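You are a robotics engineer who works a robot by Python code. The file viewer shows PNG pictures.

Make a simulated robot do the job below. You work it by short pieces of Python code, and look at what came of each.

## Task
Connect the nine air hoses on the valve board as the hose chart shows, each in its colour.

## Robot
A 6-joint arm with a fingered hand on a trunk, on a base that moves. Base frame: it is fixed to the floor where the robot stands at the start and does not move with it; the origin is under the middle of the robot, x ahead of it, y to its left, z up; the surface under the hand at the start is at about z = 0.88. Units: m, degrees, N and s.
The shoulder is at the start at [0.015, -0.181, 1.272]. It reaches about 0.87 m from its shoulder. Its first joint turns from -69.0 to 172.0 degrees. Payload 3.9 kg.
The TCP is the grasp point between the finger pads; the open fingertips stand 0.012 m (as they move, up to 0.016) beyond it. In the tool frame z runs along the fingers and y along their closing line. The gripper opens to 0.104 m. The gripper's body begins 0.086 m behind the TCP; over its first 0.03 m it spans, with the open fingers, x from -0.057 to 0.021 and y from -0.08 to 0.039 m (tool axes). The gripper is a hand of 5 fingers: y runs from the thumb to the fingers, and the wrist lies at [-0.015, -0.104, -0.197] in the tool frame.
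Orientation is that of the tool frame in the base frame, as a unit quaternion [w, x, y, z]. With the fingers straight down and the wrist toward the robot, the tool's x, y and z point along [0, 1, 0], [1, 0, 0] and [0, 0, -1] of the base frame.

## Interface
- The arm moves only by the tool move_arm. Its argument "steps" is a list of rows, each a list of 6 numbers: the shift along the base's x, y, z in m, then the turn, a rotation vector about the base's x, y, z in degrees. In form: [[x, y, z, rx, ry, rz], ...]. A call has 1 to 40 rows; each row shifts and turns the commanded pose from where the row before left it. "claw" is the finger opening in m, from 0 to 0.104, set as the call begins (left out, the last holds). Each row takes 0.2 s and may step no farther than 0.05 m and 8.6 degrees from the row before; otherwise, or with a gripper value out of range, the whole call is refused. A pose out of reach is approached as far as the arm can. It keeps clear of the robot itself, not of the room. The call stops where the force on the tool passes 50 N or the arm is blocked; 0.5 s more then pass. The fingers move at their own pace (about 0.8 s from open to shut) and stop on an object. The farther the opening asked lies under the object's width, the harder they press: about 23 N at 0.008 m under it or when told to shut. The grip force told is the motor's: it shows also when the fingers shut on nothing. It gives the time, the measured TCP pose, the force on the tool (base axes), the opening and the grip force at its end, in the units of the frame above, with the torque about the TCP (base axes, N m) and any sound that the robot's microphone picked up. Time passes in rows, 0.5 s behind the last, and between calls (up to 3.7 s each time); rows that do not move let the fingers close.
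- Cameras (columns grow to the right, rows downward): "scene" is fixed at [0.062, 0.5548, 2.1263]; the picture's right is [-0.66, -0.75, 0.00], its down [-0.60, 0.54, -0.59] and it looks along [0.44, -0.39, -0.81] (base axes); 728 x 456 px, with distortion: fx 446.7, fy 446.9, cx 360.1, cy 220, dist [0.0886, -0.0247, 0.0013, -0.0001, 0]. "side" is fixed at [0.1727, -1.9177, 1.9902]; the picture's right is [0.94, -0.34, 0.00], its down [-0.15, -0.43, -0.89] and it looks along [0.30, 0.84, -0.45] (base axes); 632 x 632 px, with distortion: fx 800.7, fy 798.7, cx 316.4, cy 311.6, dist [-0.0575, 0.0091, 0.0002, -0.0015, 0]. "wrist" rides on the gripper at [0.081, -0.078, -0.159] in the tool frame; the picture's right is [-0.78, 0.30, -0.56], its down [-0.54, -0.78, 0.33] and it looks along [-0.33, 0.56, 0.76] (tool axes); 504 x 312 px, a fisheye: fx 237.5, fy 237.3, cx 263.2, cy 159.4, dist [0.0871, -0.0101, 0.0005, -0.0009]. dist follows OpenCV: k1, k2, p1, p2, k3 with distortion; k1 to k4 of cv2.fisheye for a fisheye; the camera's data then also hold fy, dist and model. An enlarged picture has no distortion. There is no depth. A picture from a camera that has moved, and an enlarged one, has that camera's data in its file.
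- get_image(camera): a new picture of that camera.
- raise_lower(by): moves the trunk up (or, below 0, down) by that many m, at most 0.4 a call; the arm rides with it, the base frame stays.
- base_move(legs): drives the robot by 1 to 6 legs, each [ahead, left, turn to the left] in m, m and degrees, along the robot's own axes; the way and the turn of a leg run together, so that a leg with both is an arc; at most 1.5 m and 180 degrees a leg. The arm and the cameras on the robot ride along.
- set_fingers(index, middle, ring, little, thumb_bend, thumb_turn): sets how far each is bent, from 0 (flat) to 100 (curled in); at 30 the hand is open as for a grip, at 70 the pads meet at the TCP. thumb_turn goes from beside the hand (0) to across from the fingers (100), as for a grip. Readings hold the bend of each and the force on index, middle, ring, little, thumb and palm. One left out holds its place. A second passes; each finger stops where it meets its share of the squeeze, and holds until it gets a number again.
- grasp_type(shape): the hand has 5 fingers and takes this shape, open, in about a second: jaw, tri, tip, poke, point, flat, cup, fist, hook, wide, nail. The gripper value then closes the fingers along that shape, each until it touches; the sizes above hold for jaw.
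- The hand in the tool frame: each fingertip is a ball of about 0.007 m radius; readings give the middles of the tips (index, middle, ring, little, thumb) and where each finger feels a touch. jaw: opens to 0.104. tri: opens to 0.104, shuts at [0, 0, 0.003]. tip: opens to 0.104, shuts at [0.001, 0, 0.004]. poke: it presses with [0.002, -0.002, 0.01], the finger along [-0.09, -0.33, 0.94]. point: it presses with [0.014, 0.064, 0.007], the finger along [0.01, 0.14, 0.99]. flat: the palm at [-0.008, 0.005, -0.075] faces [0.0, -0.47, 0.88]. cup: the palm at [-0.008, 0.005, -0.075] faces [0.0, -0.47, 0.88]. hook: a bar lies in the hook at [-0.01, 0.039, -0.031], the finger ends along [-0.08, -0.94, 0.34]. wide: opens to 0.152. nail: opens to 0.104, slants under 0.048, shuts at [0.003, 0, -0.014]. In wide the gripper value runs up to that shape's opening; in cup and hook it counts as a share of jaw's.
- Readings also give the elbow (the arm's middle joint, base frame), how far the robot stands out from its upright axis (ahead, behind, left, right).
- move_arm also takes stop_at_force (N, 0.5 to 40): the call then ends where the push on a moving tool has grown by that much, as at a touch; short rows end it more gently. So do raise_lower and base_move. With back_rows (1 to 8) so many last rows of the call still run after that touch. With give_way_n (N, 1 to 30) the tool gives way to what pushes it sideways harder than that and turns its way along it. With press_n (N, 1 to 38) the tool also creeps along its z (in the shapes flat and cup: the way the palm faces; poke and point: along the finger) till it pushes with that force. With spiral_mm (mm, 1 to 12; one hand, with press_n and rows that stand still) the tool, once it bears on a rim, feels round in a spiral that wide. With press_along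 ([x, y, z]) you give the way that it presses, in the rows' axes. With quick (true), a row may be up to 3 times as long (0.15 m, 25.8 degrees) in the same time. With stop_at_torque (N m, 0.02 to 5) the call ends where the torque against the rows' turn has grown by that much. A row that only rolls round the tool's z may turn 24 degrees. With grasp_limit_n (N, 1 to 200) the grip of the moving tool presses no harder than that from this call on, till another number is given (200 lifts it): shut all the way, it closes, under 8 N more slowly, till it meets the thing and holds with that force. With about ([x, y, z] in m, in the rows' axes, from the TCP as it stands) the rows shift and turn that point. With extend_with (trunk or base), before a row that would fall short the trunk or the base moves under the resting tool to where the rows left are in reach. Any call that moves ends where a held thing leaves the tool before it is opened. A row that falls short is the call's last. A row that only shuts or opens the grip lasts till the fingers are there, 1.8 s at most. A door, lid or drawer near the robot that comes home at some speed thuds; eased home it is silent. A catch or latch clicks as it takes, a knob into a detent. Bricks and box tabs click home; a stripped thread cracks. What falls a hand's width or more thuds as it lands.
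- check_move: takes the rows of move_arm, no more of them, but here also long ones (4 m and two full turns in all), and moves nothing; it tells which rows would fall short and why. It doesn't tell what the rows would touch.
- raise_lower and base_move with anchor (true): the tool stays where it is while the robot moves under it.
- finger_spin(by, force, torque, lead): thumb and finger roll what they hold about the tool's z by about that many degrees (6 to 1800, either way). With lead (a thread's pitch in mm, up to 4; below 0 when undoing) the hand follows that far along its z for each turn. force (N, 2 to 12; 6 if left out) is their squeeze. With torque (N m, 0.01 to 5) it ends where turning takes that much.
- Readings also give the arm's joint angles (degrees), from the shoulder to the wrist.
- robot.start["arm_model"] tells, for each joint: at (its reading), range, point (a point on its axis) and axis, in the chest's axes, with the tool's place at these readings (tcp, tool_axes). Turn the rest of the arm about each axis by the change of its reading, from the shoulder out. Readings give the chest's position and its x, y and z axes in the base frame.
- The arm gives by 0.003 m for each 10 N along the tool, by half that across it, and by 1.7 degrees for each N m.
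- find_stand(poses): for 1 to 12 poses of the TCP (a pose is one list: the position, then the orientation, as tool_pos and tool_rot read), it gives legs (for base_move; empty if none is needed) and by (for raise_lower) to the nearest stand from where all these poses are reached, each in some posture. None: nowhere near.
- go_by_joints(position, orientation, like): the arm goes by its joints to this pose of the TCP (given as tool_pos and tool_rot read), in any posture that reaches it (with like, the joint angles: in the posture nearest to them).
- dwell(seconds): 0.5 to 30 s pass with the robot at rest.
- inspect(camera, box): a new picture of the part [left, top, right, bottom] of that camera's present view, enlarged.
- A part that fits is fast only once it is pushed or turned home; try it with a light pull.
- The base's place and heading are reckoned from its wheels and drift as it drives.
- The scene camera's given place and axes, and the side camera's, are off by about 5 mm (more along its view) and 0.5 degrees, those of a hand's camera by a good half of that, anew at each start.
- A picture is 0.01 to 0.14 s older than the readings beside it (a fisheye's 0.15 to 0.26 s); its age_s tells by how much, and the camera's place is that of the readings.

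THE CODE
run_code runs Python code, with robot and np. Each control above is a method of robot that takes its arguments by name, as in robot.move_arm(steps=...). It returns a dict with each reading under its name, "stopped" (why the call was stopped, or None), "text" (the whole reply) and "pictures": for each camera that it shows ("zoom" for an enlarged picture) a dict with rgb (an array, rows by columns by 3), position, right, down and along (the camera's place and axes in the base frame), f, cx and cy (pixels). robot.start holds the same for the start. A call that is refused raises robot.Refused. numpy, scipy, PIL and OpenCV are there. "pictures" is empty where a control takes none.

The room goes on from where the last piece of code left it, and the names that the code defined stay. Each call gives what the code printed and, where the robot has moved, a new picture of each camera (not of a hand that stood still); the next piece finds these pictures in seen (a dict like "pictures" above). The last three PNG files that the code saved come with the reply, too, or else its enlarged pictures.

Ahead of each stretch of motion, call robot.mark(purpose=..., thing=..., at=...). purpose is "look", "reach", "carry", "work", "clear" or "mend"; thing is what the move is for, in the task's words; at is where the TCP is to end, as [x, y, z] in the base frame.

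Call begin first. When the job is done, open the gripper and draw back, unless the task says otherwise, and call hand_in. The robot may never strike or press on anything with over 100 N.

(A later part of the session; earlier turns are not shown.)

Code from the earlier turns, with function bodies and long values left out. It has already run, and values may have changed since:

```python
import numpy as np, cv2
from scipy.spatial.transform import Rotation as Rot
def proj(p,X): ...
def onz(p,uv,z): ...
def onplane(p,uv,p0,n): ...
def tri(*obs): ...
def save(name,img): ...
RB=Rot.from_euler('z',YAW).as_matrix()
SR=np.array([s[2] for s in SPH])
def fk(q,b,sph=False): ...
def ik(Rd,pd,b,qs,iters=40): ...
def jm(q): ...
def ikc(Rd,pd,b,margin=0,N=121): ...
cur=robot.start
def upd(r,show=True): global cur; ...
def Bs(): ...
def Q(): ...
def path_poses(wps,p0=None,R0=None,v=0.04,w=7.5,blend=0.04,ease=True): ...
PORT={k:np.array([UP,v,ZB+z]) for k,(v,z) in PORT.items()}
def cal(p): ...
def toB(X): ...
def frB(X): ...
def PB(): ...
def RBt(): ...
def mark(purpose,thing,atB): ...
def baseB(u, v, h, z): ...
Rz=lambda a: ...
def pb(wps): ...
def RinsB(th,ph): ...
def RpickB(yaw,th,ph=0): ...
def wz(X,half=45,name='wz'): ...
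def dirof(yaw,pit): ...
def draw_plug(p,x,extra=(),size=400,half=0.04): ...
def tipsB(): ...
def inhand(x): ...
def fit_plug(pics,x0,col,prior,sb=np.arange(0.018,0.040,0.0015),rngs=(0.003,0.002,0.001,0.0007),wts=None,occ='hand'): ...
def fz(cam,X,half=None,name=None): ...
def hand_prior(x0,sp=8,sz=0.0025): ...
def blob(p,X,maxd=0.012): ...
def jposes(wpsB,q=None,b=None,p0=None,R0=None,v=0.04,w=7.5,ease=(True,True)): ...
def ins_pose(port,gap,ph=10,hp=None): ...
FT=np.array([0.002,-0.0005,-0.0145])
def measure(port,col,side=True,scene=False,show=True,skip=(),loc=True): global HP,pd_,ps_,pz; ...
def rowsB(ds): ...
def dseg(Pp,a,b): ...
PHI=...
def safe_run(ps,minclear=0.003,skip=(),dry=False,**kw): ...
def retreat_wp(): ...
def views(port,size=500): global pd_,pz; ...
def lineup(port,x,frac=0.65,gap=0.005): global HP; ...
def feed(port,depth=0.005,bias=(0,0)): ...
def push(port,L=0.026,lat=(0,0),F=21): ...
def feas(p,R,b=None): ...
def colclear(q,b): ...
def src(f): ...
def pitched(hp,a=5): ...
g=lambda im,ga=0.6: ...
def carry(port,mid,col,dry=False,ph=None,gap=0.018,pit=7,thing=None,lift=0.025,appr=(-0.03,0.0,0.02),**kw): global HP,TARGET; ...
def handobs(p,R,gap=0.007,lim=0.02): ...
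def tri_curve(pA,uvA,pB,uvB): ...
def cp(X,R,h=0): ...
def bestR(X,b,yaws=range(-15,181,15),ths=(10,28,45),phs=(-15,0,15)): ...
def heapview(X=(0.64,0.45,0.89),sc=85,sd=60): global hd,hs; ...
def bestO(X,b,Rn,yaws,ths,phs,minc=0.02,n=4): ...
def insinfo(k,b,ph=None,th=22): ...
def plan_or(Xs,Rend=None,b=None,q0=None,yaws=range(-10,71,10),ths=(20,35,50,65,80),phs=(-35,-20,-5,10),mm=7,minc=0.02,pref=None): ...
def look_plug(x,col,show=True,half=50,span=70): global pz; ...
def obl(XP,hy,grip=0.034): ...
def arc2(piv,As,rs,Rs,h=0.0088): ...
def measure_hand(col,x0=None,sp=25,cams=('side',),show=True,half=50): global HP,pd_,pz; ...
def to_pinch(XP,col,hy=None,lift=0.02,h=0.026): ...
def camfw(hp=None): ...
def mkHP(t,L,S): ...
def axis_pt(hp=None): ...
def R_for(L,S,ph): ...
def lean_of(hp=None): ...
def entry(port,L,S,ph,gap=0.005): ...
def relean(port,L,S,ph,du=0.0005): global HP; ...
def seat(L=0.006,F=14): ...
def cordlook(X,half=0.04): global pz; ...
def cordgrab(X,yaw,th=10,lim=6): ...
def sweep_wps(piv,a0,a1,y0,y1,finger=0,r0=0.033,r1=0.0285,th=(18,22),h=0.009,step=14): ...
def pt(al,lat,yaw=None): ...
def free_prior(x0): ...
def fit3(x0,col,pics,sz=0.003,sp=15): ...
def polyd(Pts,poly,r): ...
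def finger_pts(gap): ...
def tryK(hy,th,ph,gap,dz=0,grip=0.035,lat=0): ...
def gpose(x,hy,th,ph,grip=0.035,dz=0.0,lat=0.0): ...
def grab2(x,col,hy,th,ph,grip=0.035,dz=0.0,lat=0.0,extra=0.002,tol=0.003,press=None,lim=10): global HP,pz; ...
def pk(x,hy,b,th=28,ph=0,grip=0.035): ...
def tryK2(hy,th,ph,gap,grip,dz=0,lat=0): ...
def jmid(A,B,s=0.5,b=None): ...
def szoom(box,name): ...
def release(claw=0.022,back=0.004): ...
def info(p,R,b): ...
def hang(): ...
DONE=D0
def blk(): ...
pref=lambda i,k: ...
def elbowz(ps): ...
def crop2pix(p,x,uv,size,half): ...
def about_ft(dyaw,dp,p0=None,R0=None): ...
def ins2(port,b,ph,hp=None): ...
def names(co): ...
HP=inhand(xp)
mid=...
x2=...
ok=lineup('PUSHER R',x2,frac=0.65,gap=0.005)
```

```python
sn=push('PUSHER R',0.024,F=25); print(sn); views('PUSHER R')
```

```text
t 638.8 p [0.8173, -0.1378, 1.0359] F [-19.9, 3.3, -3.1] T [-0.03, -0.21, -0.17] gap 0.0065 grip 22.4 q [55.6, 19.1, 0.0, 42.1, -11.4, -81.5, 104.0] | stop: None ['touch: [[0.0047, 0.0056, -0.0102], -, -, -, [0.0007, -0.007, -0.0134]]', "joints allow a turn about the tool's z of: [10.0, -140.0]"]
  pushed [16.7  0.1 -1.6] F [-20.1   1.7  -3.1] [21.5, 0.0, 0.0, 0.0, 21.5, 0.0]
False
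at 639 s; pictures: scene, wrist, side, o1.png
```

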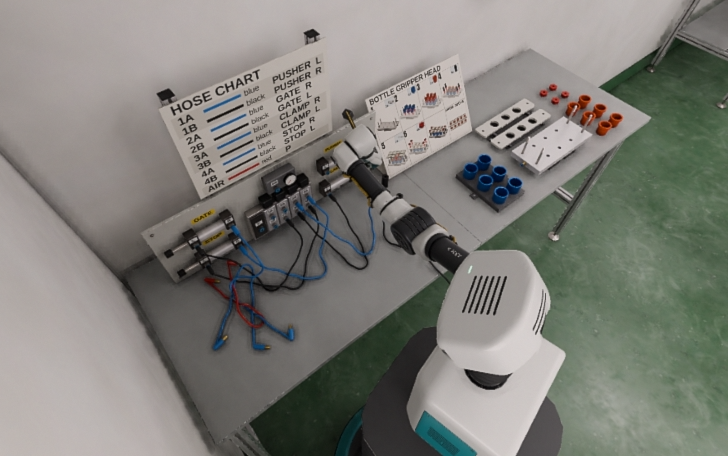

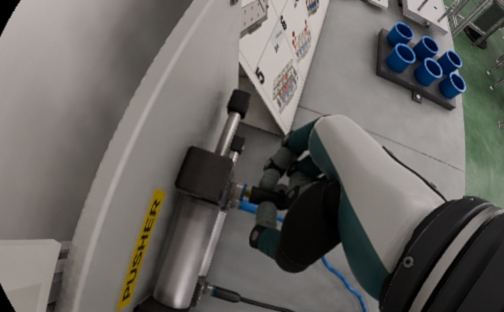

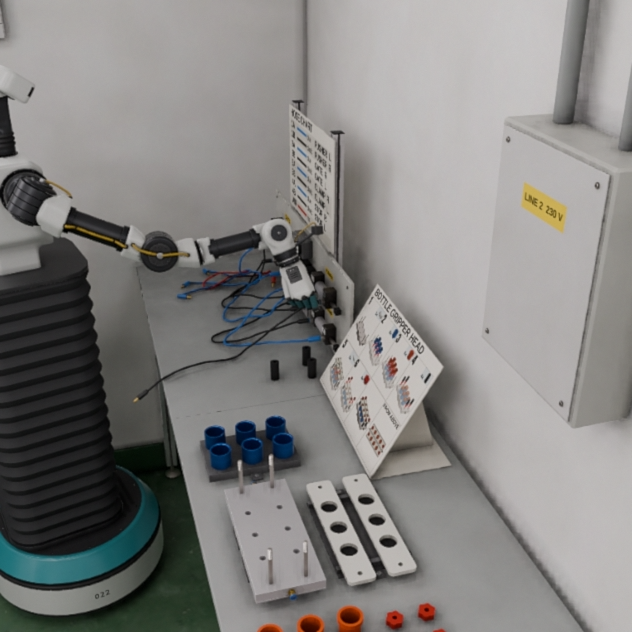

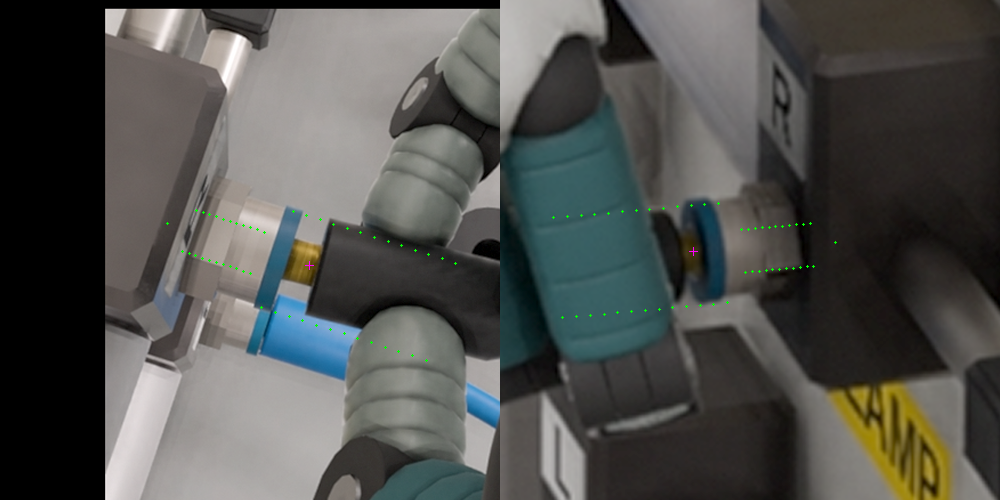

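```python
p_a=PB(); r=upd(robot.move_arm(steps=rowsB([[0.003,0.0003,-0.001],[0.003,0,0],[0.002,0,0],[0,0,0]]),stop_at_force=13)); print('  more',((PB()-p_a)*1000).round(1),'F',(RB.T@cur['wrist_force']).round(1),'snap' in r['text']); views('PUSHER R')
```

```text
t 640.0 p [0.8249, -0.1383, 1.0348] F [-22.5, 4.5, -1.1] T [-0.1, -0.23, -0.2] gap 0.0071 grip 22.4 q [58.4, 18.7, 0.0, 36.6, -12.5, -78.6, 104.4] | stop: None ['touch: [[0.005, 0.0047, -0.0124], -, -, -, [-0.0024, -0.0075, -0.0157]]', "joints allow a turn about the tool's z of: [10.0, -130.0]", 'heard: snap']
  more [ 7.6  0.1 -1.1] F [-22.8   2.6  -1.1] True
at 640 s; pictures: scene, wrist, side, o1.png
```

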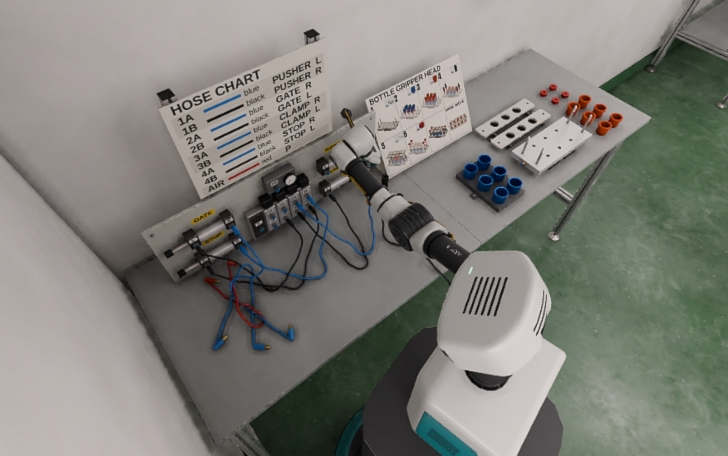

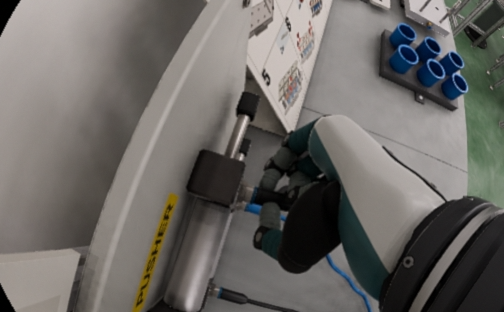

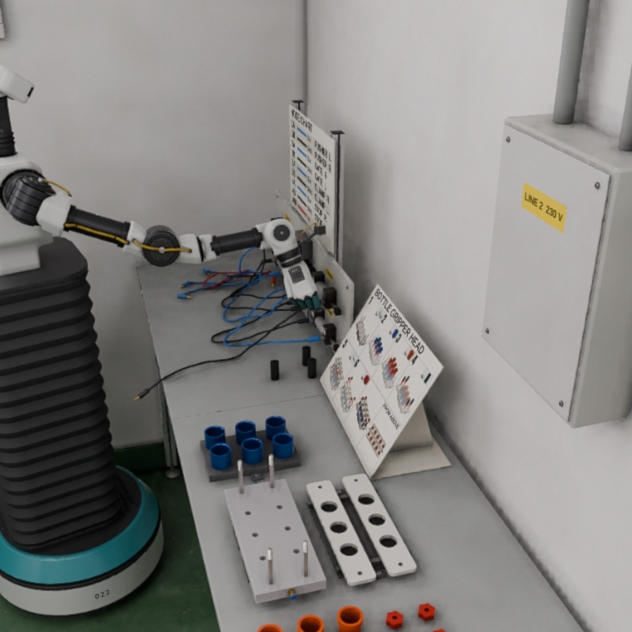

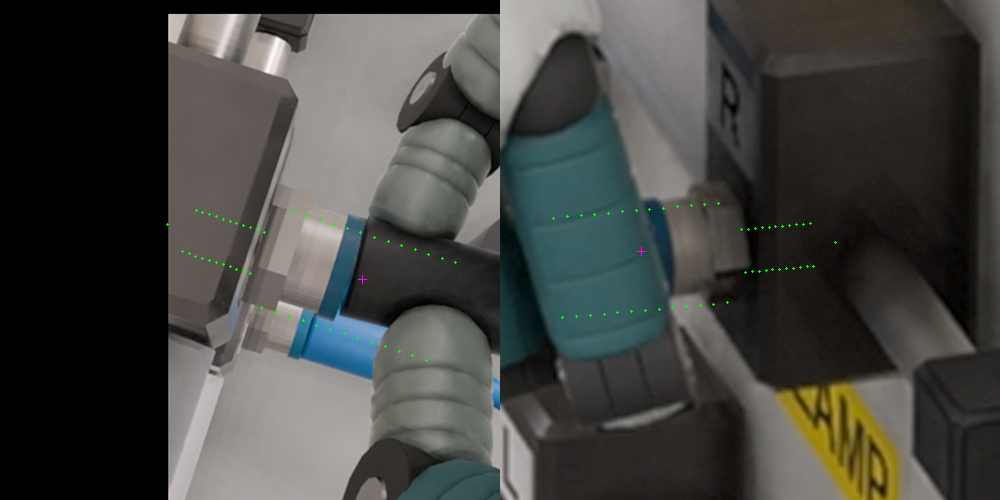

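```python
DONE.add('PUSHER R'); TARGET=None
release(0.022,back=0.008)
ok=safe_run(path_poses(pb(retreat_wp()),v=0.015,w=6),skip=('plugs',))
tA=szoom([120,290,300,420],'tA'); save('b.png',g(tA['rgb'],0.7))
hs=fz('scene',np.array([0.52,-0.1,0.89]),half=70); save('a.png',g(hs['rgb'],0.7))
```

```text
t 641.5 p [0.8221, -0.138, 1.0373] F [0.1, -0.1, -0.1] T [0.01, 0.02, -0.03] gap 0.0233 grip 0.0 q [55.5, 19.1, 0.0, 43.0, -11.3, -81.6, 103.7] | stop: None ['touch: [-, [-0.0102, 0.0027, -0.0243], -, -, -]', "joints allow a turn about the tool's z of: [10.0, -140.0]"]
  sim 5 rows ok True margin 19 maxstep 6 q [ 47.  24.   0.  66.  -5. -96. 102.] {'board': (0.05, 0, 15), 'chart': (0.028, 0, 28), 'cyl': (0.018, 0, 15), 'ports': (0.021, 0, 18)}
    (0.82,-0.07,1.06) (0.80,-0.08,1.08)
t 643.8 p [0.7863, -0.1463, 1.0769] F [0.6, -0.9, -0.8] T [-0.03, 0.0, 0.0] gap 0.0229 grip 0.1 q [48.1, 22.5, 0.0, 63.5, -7.0, -95.1, 101.6] | stop: None ["joints allow a turn about the tool's z of: [40.0, -160.0]"]
at 644 s; pictures: scene, wrist, side, b.png, a.png
```

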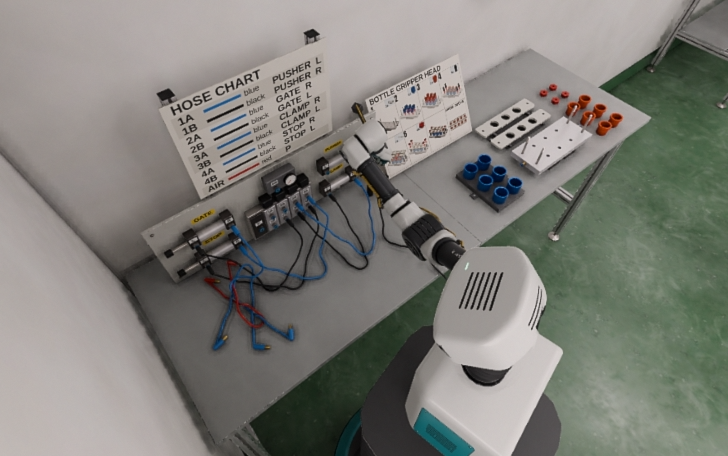

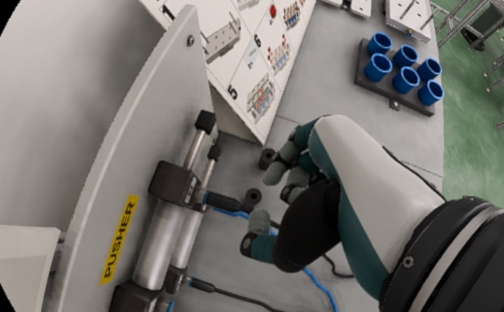

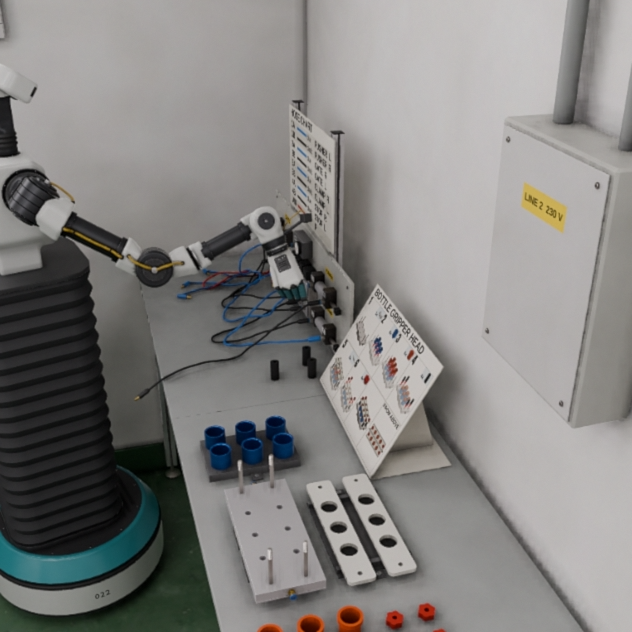

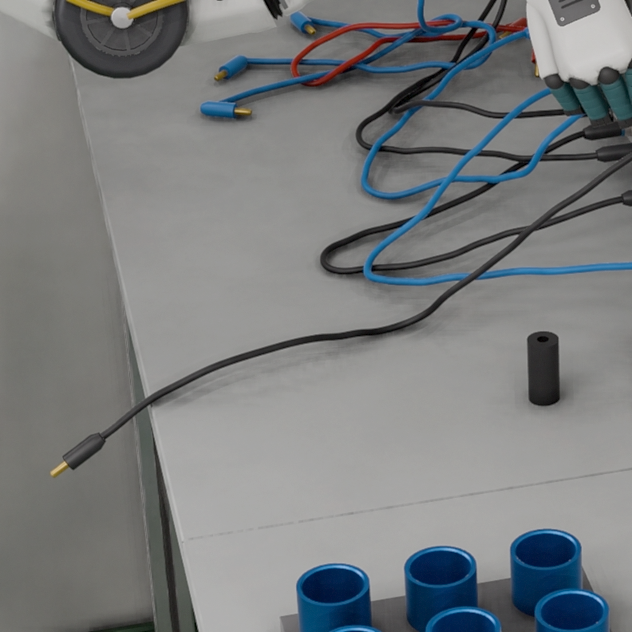

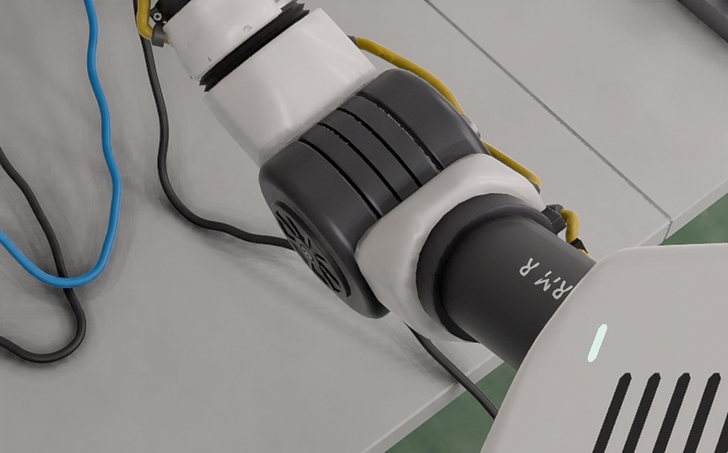

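```python
cA=cal(tA); cS=cal(hs)
A=[(146,50),(157,100),(163,150),(168,190),(195,220),(240,235),(285,243),(415,335),(450,367),(490,410)]
B=[(630,158),(590,185),(540,222),(500,258),(450,295),(420,318),(380,332),(320,337),(270,350),(220,365),(180,385),(150,402),(125,420),(103,437)]
print(tri_curve(cS,A,cA,B).round(4))
E=onz(cA,(150,402),0.8848); print('edge',E.round(4), onz(cS,(462,380),0.8848).round(4))
for yaw in (195,205,215):
    n_=dirof(yaw+90,0); print(yaw,[onplane(cA,uv,E,n_).round(3) for uv in ((103,437),(51,474))], round(np.linalg.norm(onplane(cA,(103,437),E,n_)-onplane(cA,(51,474),E,n_)),4))
tB=szoom([128,378,158,408],'tB'); save('b.png',g(tB['rgb'],0.7))
```

```text
[[ 0.6825 -0.0498  0.9484  0.0003]
 [ 0.6594 -0.0408  0.9271  0.0002]
 [ 0.6387 -0.0298  0.9049  0.0002]
 [ 0.621  -0.0202  0.8887  0.0001]
 [ 0.5951 -0.0211  0.8842  0.    ]
 [ 0.5659 -0.0323  0.8925  0.0003]
 [ 0.5401 -0.046   0.9019  0.0002]
 [ 0.445  -0.0674  0.8955  0.0002]
 [ 0.4185 -0.0729  0.8871  0.0002]
 [ 0.3866 -0.0791  0.8718  0.0001]]
edge [ 0.4102 -0.0758  0.8848] [ 0.4081 -0.0736  0.8848]
195 [array([ 0.373, -0.086,  0.867]), array([ 0.332, -0.097,  0.848])] 0.0461
205 [array([ 0.372, -0.093,  0.871]), array([ 0.332, -0.113,  0.858])] 0.047
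215 [array([ 0.372, -0.103,  0.877]), array([ 0.331, -0.131,  0.87 ])] 0.0504
at 644 s; pictures: b.png
```

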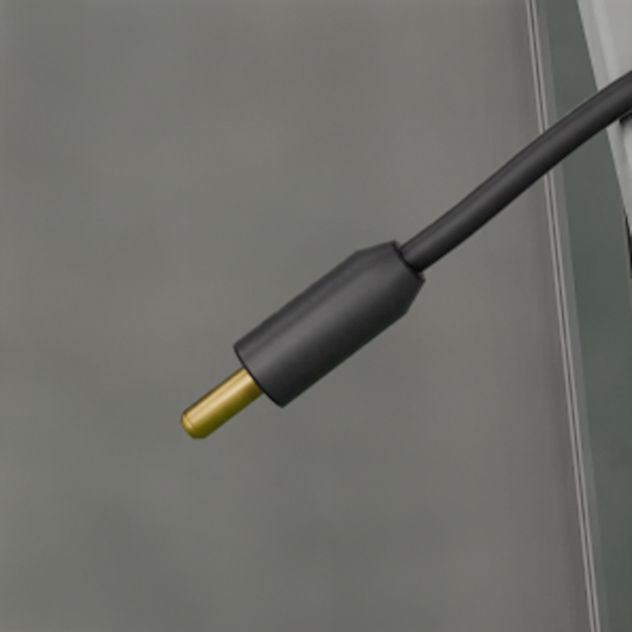

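```python
xE=np.array([0.332,-0.096,0.847,193,-26.])
def airpose(x,lean,ph=0,grip=0.034,deep=0.0):
    d=dirof(x[3],x[4]); R=Rz(x[3])@Rot.from_euler('y',-x[4],degrees=True).as_matrix()@RinsB(lean,ph)
    G=x[:3]-grip*d; return G-R@FT+deep*R[:,2],R
p,R=airpose(xE,26); print((R.T@dirof(xE[3],xE[4])).round(3), R[:,2].round(2))
for (u,v,h) in ((0.098,0.264,14),(0.098,0.264,5),(0.098,0.264,25),(0.05,0.15,10),(0.0,0.1,20),(0.0,0.0,20),(0.0,0.0,40),(-0.05,0.1,30)):
    b=baseB(u,v,h,1.346); o=[]
    for ph in (-20,0,20):
        p,R=airpose(xE,26,ph); s_=ikc(RB@R,frB(p),b); o.append([(q.round(0).astype(int).tolist(),round(jm(q))) for q in s_ if q[5]<0 and q[1]<100])
    print((u,v,h),*o,sep='\n    ')
```

```text
[0.899 0.    0.438] [-0. -0. -1.]
(0.098, 0.264, 14)
    [([-26, 64, 0, 86, 121, -82, -122], 33)]
    []
    []
(0.098, 0.264, 5)
    [([-8, 50, 0, 84, 102, -99, -114], 16)]
    [([-22, 59, 0, 104, 93, -75, -96], 40)]
    [([-30, 57, 0, 117, 66, -68, -72], 27)]
(0.098, 0.264, 25)
    [([-52, 78, 0, 83, 150, -66, -143], 14)]
    []
    []
(0.05, 0.15, 10)
    [([-7, 42, 0, 95, 96, -93, -100], 22)]
    [([-15, 42, 0, 111, 76, -84, -81], 31)]
    [([-16, 29, 0, 120, 45, -91, -69], 24)]
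(0.0, 0.1, 20)
    [([-10, 46, 0, 95, 101, -83, -97], 32)]
    [([-17, 46, 0, 111, 78, -74, -74], 33)]
    [([-16, 32, 0, 119, 46, -87, -59], 25)]
(0.0, 0.0, 20)
    [([-5, 30, 0, 101, 84, -88, -85], 27)]
    [([-8, 21, 0, 113, 57, -91, -70], 24)]
    [([-6, 4, 0, 116, 22, -101, -68], 14)]
(0.0, 0.0, 40)
    [([-37, 64, 0, 107, 123, -45, -99], 29)]
    [([-43, 62, 0, 122, 75, -38, -52], 22)]
    [([-33, 39, 0, 128, 41, -70, -34], 16)]
(-0.05, 0.1, 30)
    [([-16, 57, 0, 87, 115, -74, -104], 41)]
    [([-27, 62, 0, 106, 95, -55, -76], 38)]
    [([-26, 52, 0, 116, 59, -66, -48], 28)]
at 644 s; pictures: none, as the robot has not moved
```

```python
HPn=mkHP([0.032,-0.004,0.001],24,-3)
for (u,v) in ((0.098,0.264),(0.09,0.31)):
  for h in (32,38,44,50):
    b=baseB(u,v,h,1.346); print((u,v,h),'1B',[ins2('1B',b,ph) for ph in (-3,3)],'2A',ins2('2A',b,-6))
def ikall(p,R,b=None):
    return [(q.round(0).astype(int).tolist(),round(jm(q)),round(colclear(q,Bs() if b is None else b)*1000)) for q in ikc(RB@R,frB(p),Bs() if b is None else b) if q[5]<0 and q[1]<100]
for ph in (-10,-20,-30): print(ph,ikall(*airpose(xE,26,ph)),ikall(airpose(xE,26,ph)[0]-0.035*airpose(xE,26,ph)[1][:,2],airpose(xE,26,ph)[1]))
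```

```text
(0.098, 0.264, 32) 1B [[None, (46, 23)], [(19, 17), (52, 23)]] 2A [(34, 26), (59, 16)]
(0.098, 0.264, 38) 1B [[(25, 23), (54, 19)], [(35, 30), (60, 18)]] 2A [(45, 21), (66, 12)]
(0.098, 0.264, 44) 1B [[(38, 25), (62, 14)], [(46, 25), (67, 14)]] 2A [(54, 17), (73, 7)]
(0.098, 0.264, 50) 1B [[(48, 21), (69, 10)], [(54, 20), (74, 10)]] 2A [(61, 12), (80, 3)]
(0.09, 0.31, 32) 1B [[None, (52, 23)], [(28, 26), (57, 23)]] 2A [(39, 27), (63, 17)]
(0.09, 0.31, 38) 1B [[(33, 31), (59, 19)], [(41, 30), (64, 19)]] 2A [(49, 22), (70, 12)]
(0.09, 0.31, 44) 1B [[(44, 26), (66, 15)], [(50, 25), (71, 14)]] 2A [(57, 18), (77, 8)]
(0.09, 0.31, 50) 1B [[(53, 21), (73, 11)], [(58, 21), (78, 11)]] 2A [(65, 13), (83, 3)]
-10 [([-37, 73, 0, 96, 123, -63, -117], 29, 265)] []
-20 [([-27, 64, 0, 86, 121, -82, -122], 33, 234)] [([-33, 74, 0, 88, 132, -77, -125], 32, 267)]
-30 [([-16, 57, 0, 75, 118, -99, -127], 16, 205)] [([-19, 63, 0, 77, 125, -97, -127], 18, 229)]
at 644 s; pictures: none, as the robot has not moved
```

```python
p,R=airpose(xE,26,-22); hov=(p-0.035*R[:,2],R)
HOSE=np.array([[0.805,-0.07,1.05],[0.76,-0.068,1.03],[0.72,-0.06,0.99],[0.6825,-0.0498,0.9484],[0.6387,-0.0298,0.9049],[0.5951,-0.0211,0.8842],[0.5401,-0.046,0.9019],[0.445,-0.0674,0.8955],[0.41,-0.075,0.885],[0.372,-0.086,0.867],[0.332,-0.096,0.847]])
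def hoseclear(ps,H,q=None,b=None):
    q=Q() if q is None else q; b=Bs() if b is None else b; out=[]
    for p_,R_ in ps:
        q,_=ik(R_,p_,b,q); C=toB(fk(q,b,True)[2]); out.append(round(1000*min((dseg(C,H[i],H[i+1])-SR).min() for i in range(len(H)-1))))
    return out
qa_=Q(); qb_=feas(*hov); 
for s in np.linspace(0,1,11):
    q=qa_*(1-s)+qb_*s; R_,p_=fk(q,Bs()); print(round(s,2),toB(p_).round(3),hoseclear([(p_,R_)],HOSE,q),round(colclear(q,Bs())*1000),round(jm(q)))
```

```text
0.0 [ 0.797 -0.074  1.071] [44] 127 20
0.1 [ 0.753 -0.082  1.003] [7] 123 21
0.2 [ 0.701 -0.093  0.95 ] [19] 127 23
0.3 [ 0.644 -0.105  0.912] [58] 138 24
0.4 [ 0.589 -0.119  0.886] [67] 153 25
0.5 [ 0.537 -0.132  0.869] [76] 170 27
0.6 [ 0.491 -0.141  0.86 ] [51] 187 28
0.7 [ 0.451 -0.142  0.856] [32] 205 30
0.8 [ 0.417 -0.135  0.858] [16] 224 31
0.9 [ 0.389 -0.118  0.867] [16] 242 32
1.0 [ 0.366 -0.095  0.881] [31] 259 34
at 644 s; pictures: none, as the robot has not moved
```

```python
def jlift(s,dz,dv=0,qa=None,qb=None,b=None):
    R_,p_=fk(qa*(1-s)+qb*s,Bs() if b is None else b); return toB(p_)+[0,dv,dz],RB.T@R_
w=[jlift(0.2,0.085,-0.005,qa_,qb_),jlift(0.5,0.10,0.01,qa_,qb_),jlift(0.8,0.06,0.015,qa_,qb_),hov]
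ps=jposes(w); print(hoseclear(ps,HOSE))
mark('reach','free black plug for port 1B',airpose(xE,26,-22)[0])
ok=safe_run(ps,claw=0.025,dry=True)
```

```text
[51, 51, 51, 52, 53, 54, 57, 61, 66, 70, 74, 76, 78, 82, 86, 93, 94, 85, 78, 71, 65, 60, 55, 51, 49, 47, 46, 43, 41, 37, 32, 31]
  sim 32 rows ok True margin 11 maxstep 10 q [ -30.   72.    0.   86.  130.  -81. -125.] {'table': (0.017, 30, 15), 'plugs': (0.047, 0, 18)}
    (0.78,-0.08,1.07) (0.73,-0.09,1.05) (0.69,-0.10,1.03) (0.65,-0.11,1.01) (0.59,-0.12,0.99) (0.54,-0.12,0.97) (0.48,-0.13,0.95) (0.44,-0.13,0.93) (0.42,-0.12,0.92) (0.40,-0.11,0.90) (0.37,-0.09,0.88)
NOT RUN True {} every row is in reach
at 644 s; pictures: scene, wrist, side
```

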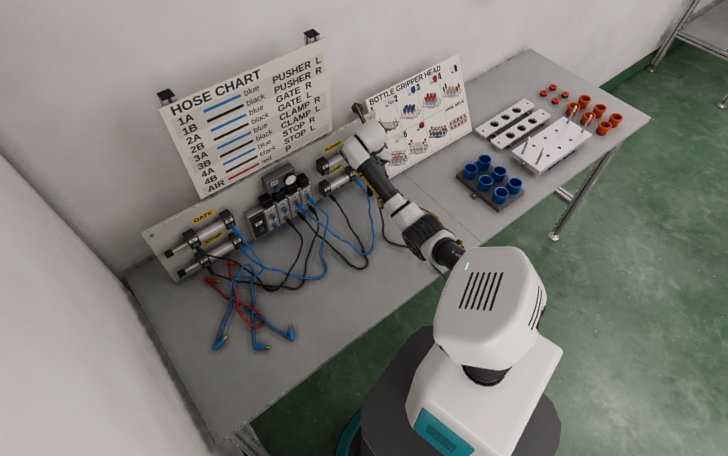

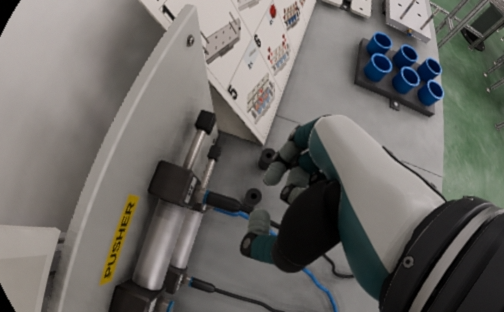

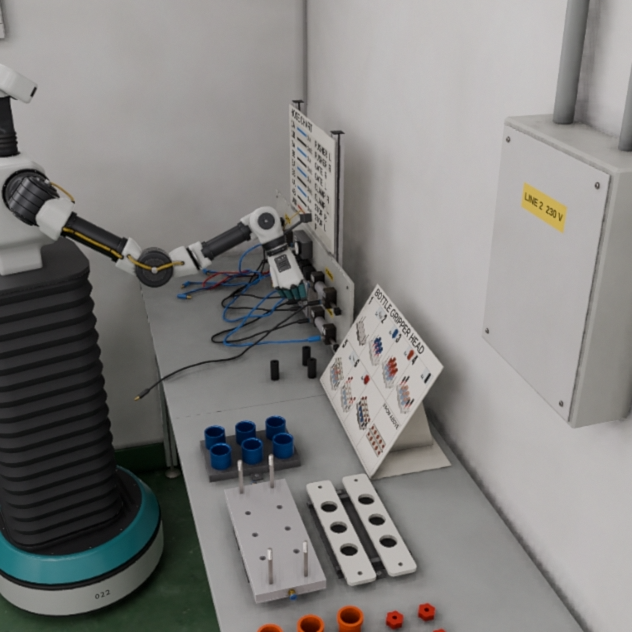

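```python
ok=safe_run(ps,claw=0.025)
pz=wz(xE[:3]-0.022*dirof(xE[3],xE[4]),half=55)
save('o1.png',np.hstack([draw_plug(cal(p_),xE,size=600,half=0.045) for p_ in (pz,tB)]))
```

```text
sim 32 rows ok True margin 11 maxstep 10 q [ -30.   72.    0.   86.  130.  -81. -125.] {'table': (0.017, 30, 15), 'plugs': (0.047, 0, 18)}
    (0.78,-0.08,1.07) (0.73,-0.09,1.05) (0.69,-0.10,1.03) (0.65,-0.11,1.01) (0.59,-0.12,0.99) (0.54,-0.12,0.97) (0.48,-0.13,0.95) (0.44,-0.13,0.93) (0.42,-0.12,0.92) (0.40,-0.11,0.90) (0.37,-0.09,0.88)
t 650.7 p [0.3489, -0.1258, 0.879] F [0.4, 0.6, 0.7] T [0.03, 0.01, 0.02] gap 0.0253 grip 0.1 q [-31.2, 72.1, 0.0, 87.9, 129.9, -80.2, -123.8] | stop: None ["joints allow a turn about the tool's z of: [30.0, -80.0]"]
at 651 s; pictures: scene, wrist, side, o1.png
```

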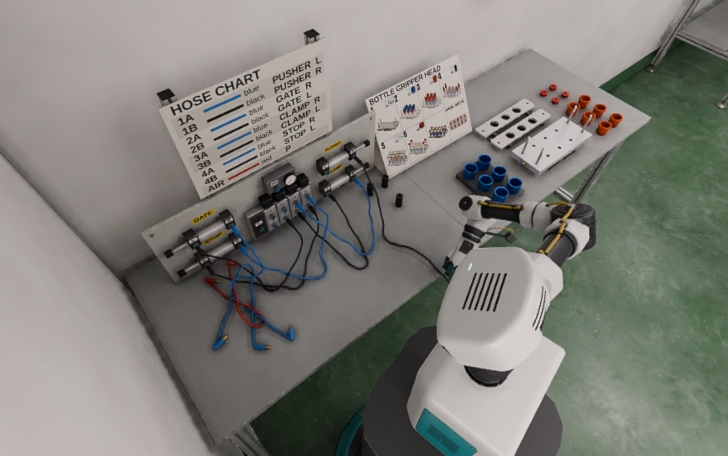

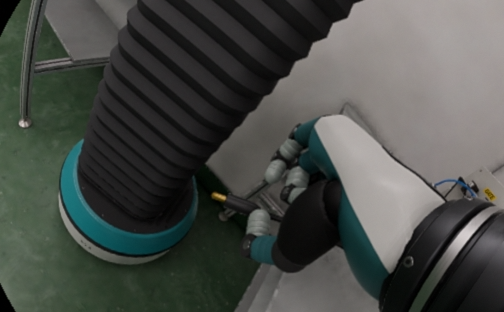

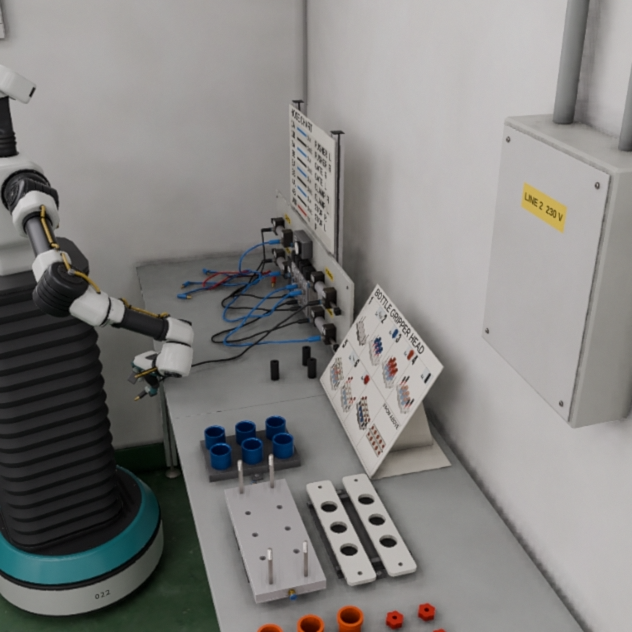

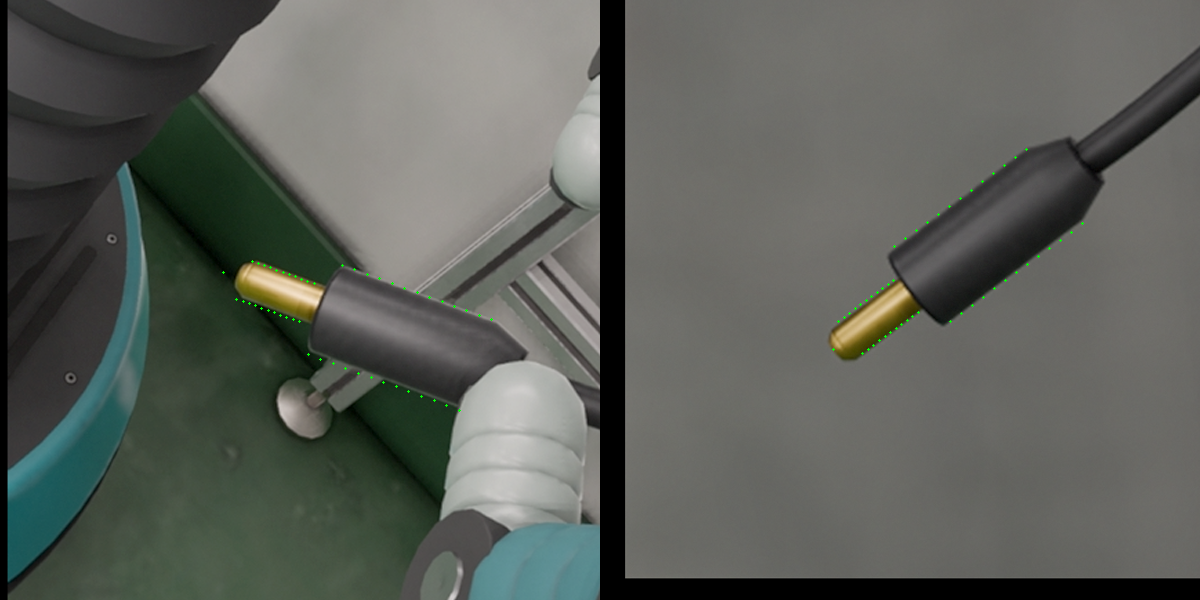

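```python
cW=cal(pz); cB=cal(tB)
imW=draw_plug(cW,xE+np.array([0,0,0.2,0,0])*0,size=900,half=0.04); 
def plain(p,c,size,half):
    uv=proj(p,c); r=half*p['f']/((c-p['position'])@p['along']); s=size/(2*r)
    A=np.array([[s,0,size/2-s*uv[0]],[0,s,size/2-s*uv[1]]]); im=cv2.warpAffine(p['rgb'],A,(size,size),flags=cv2.INTER_CUBIC)
    return g(im,0.7),(lambda q:(np.array(q,float)-A[:,2])/s)
cc=xE[:3]-0.024*dirof(xE[3],xE[4])
i1,f1=plain(cW,cc,800,0.032); i2,f2=plain(cB,cc,800,0.032); save('a.png',np.hstack([i1,i2]))
hs2=fz('scene',np.array([0.40,-0.078,0.88]),half=18); save('b.png',g(hs2['rgb'],0.7))
```

```text
at 651 s; pictures: a.png, b.png
```

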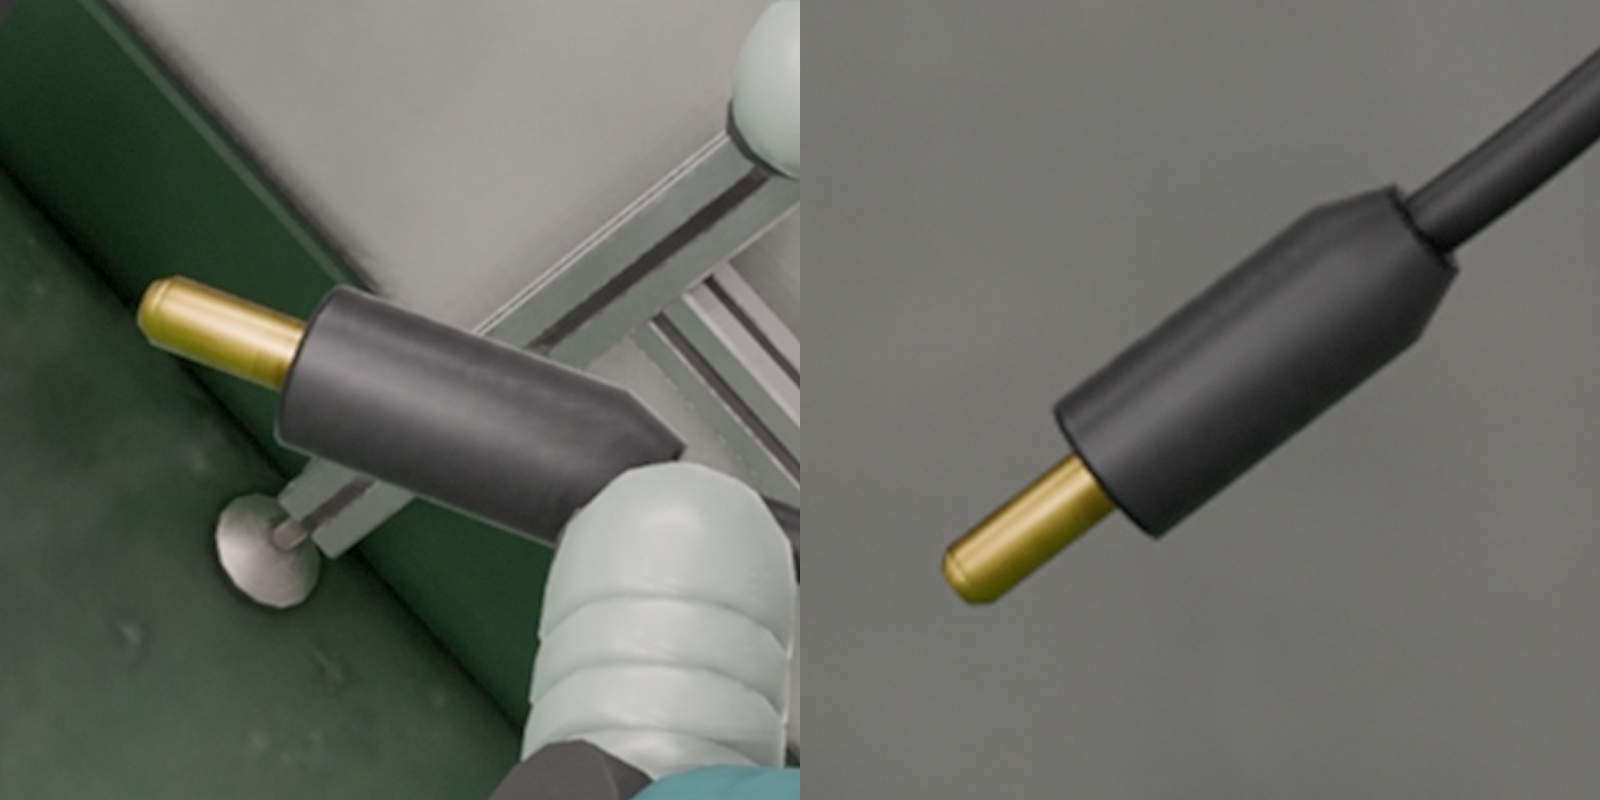

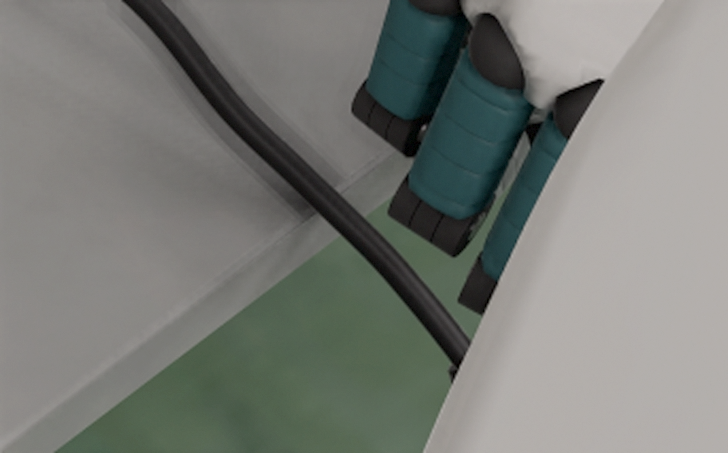

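```python
cS2=cal(hs2)
tailB=f2((630,227)); tipB=f2((156,588)); 
Xt,e=tri((cS2,np.array([468.,364])),(cB,tailB)); print('tail',Xt.round(4),e)
cordB=[f2(q) for q in ((640,222),(690,178),(740,130),(795,82))]
print(tri_curve(cS2,[(455,345),(430,312),(400,277),(370,244)],cB,cordB+[f2((860,35)),f2((930,-10))]).round(4))
for yaw in (186,189,192,195):
    X=onplane(cB,tipB,Xt,dirof(yaw+90,0)); d=X-Xt; L=np.linalg.norm(d)
    x=np.r_[X,yaw,np.degrees(np.arcsin(d[2]/L))]
    uvW=proj(cW,np.array([X,X-0.0155*d/L,Xt])); sW=np.linalg.norm(f1((0,0))-f1((1,0)))
    uvS=proj(cS2,np.array([Xt,X])); 
    print(yaw,X.round(4),round(L,4),x[4].round(1),'wrist',((uvW-f1((0,0)))/sW).round(0).tolist(),'scene dir',np.degrees(np.arctan2(*(uvS[1]-uvS[0])[::-1])).round(1))
print('seen wrist tip (146,303) front (310,364); scene dir',np.degrees(np.arctan2(352-300,460-420)))
```

```text
tail [ 0.3718 -0.081   0.8637] 0.0011778078187531927
[[ 0.3748 -0.0812  0.8652  0.    ]
 [ 0.3819 -0.0799  0.8704  0.    ]
 [ 0.3899 -0.0783  0.8753  0.    ]
 [ 0.3979 -0.0769  0.879   0.    ]]
186 [ 0.3326 -0.0852  0.8395] 0.0462 -31.5 wrist [[150.0, 284.0], [315.0, 345.0], [654.0, 471.0]] scene dir 53.9
189 [ 0.3326 -0.0873  0.8408] 0.0458 -29.9 wrist [[144.0, 287.0], [314.0, 349.0], [654.0, 471.0]] scene dir 50.8
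192 [ 0.3325 -0.0894  0.8422] 0.0455 -28.2 wrist [[138.0, 291.0], [312.0, 352.0], [654.0, 471.0]] scene dir 47.6
195 [ 0.3325 -0.0916  0.8436] 0.0454 -26.3 wrist [[132.0, 296.0], [310.0, 355.0], [654.0, 471.0]] scene dir 44.3
seen wrist tip (146,303) front (310,364); scene dir 52.43140797117251
at 651 s; pictures: none, as the robot has not moved
```

```python
pz1=pz
xE2=np.array([0.3326,-0.090,0.8425,189,-29.5])
x1_,n=fit_plug([cW],xE2,'black',hand_prior(xE2,3),rngs=(0.002,0.001)); print(x1_,n)
p,R=airpose(xE2,26,-30); w=[(p-0.02*R[:,2],R)]
ps=path_poses(pb(w),v=0.012,w=4); ok=safe_run(ps,claw=0.027)
pz=wz(xE2[:3]-0.022*dirof(xE2[3],xE2[4]),half=55)
save('o1.png',np.hstack([draw_plug(cal(p_),xE2,size=600,half=0.045) for p_ in (pz1,pz)])); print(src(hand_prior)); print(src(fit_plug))
```

```text
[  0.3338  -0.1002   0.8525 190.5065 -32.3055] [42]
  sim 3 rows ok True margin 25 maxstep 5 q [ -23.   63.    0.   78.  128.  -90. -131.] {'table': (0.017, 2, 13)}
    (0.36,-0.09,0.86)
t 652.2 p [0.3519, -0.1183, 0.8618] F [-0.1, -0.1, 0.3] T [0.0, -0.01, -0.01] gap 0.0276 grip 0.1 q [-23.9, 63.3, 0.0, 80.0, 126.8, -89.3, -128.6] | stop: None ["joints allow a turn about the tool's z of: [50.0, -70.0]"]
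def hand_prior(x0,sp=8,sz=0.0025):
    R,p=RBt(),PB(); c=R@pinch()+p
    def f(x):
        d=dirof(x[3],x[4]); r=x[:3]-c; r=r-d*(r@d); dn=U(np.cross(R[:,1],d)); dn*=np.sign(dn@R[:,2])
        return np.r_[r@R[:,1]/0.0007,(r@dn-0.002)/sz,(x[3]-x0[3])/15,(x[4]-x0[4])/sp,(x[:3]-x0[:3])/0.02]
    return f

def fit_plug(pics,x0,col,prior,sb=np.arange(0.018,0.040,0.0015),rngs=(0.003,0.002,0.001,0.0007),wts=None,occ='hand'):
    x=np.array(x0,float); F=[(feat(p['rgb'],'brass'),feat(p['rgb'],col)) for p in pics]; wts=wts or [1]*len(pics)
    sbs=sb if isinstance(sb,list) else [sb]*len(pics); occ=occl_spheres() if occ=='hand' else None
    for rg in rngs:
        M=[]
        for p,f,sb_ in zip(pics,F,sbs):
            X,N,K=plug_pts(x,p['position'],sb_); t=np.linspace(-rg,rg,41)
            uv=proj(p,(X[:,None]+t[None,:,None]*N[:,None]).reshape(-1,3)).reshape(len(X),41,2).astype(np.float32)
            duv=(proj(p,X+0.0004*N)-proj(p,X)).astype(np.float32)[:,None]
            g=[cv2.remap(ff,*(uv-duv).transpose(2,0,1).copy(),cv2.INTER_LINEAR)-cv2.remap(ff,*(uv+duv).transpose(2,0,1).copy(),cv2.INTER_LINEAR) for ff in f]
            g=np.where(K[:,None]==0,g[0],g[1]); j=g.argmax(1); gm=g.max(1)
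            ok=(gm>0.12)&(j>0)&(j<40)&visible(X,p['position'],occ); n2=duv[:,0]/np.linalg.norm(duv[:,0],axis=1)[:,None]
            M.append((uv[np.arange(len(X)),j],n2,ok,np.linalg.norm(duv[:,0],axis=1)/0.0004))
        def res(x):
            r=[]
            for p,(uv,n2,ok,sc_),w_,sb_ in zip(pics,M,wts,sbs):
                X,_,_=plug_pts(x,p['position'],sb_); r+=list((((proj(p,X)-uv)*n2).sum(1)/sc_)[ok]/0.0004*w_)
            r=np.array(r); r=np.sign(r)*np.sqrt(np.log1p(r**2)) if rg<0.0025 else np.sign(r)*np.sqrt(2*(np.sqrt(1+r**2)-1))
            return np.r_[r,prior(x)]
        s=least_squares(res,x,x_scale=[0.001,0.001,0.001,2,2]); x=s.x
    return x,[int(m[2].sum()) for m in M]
at 652 s; pictures: scene, wrist, side, o1.png
```

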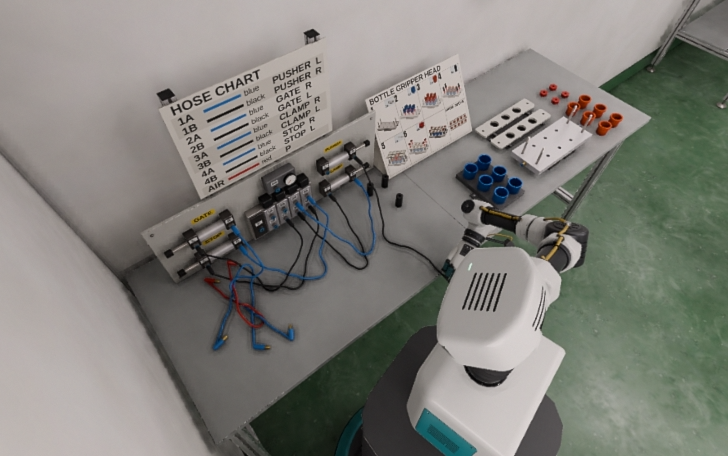

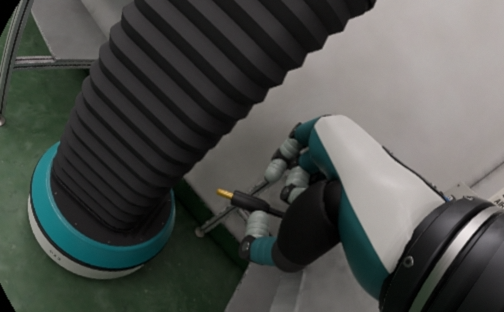

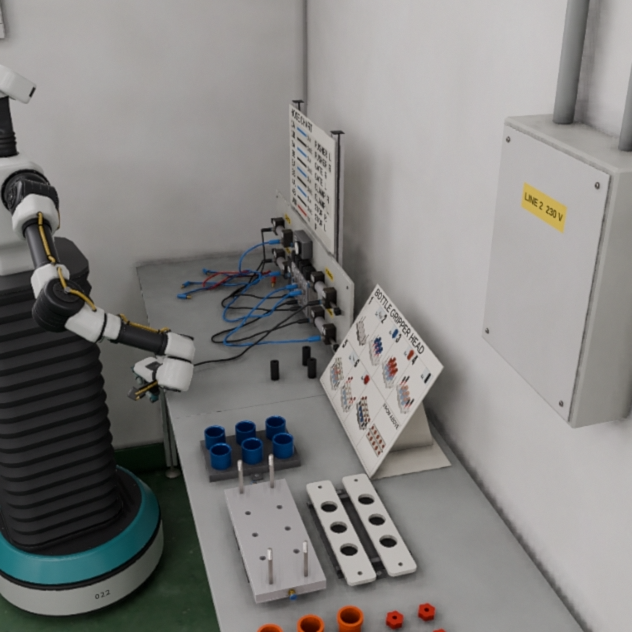

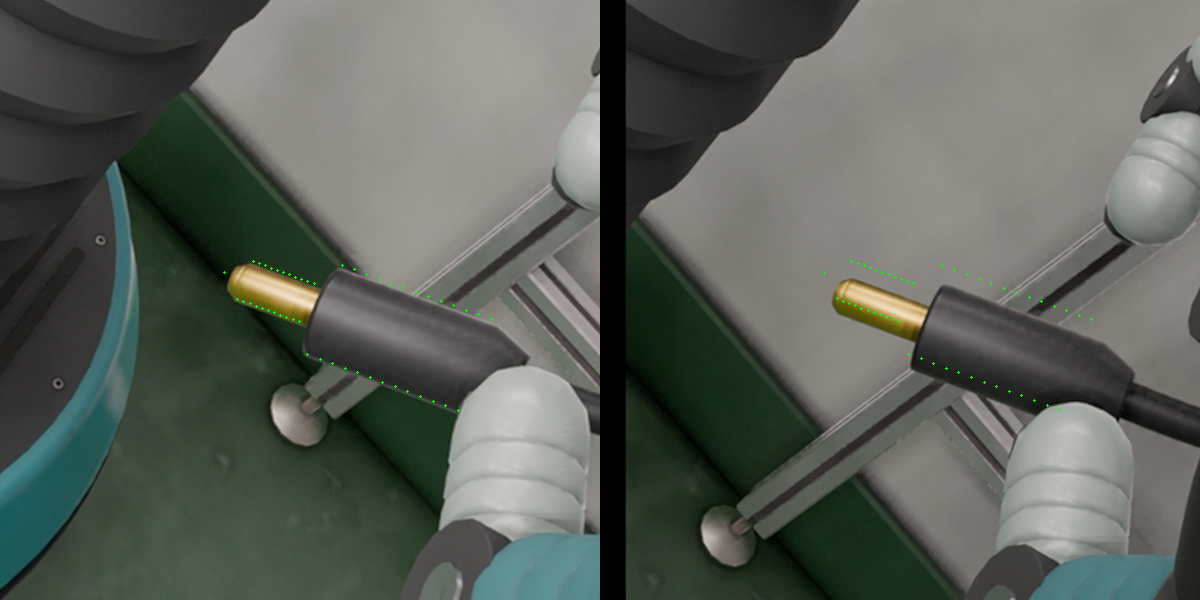

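```python
cps=[cal(pz1),cal(pz)]
c0_=xE2[:3]-0.0075*dirof(*xE2[3:]); bl=[(p_,blob(p_,c0_,0.008)[0]) for p_ in cps]; X,e=tri(*bl); print('blob',X.round(4),((X-c0_)*1000).round(1),e)
x0=xE2.copy(); x0[:3]+=X-c0_
free=lambda x0:(lambda x:np.r_[(x[3]-x0[3])/3,(x[4]-x0[4])/3,(x[:3]-x0[:3])/0.006])
xE3,n=fit_plug(cps,x0,'black',free(x0),rngs=(0.002,0.001,0.0007),occ=None,sb=np.arange(0.018,0.036,0.0015)); print(xE3.round(4),n)
save('o1.png',np.hstack([draw_plug(p_,xE3,size=600,half=0.045) for p_ in cps]))
t_,d_=inhand(xE3); print('grip pt in tool',(t_-0.034*d_).round(4),d_.round(3),'tips',np.round([RBt().T@(t-PB()) for t in tipsB()[[0,4]]],4))
```

```text
blob [ 0.3404 -0.0901  0.8462] [ 1.4 -1.2 -0. ] 0.0014031015266023133
[  0.3331  -0.08     0.8322 189.572  -28.2623] [50, 40]
grip pt in tool [-0.0003  0.0041  0.0192] [0.906 0.008 0.422] tips [[ 0.0023  0.0212 -0.0134]
 [ 0.0007 -0.0212 -0.015 ]]
at 652 s; pictures: o1.png
```

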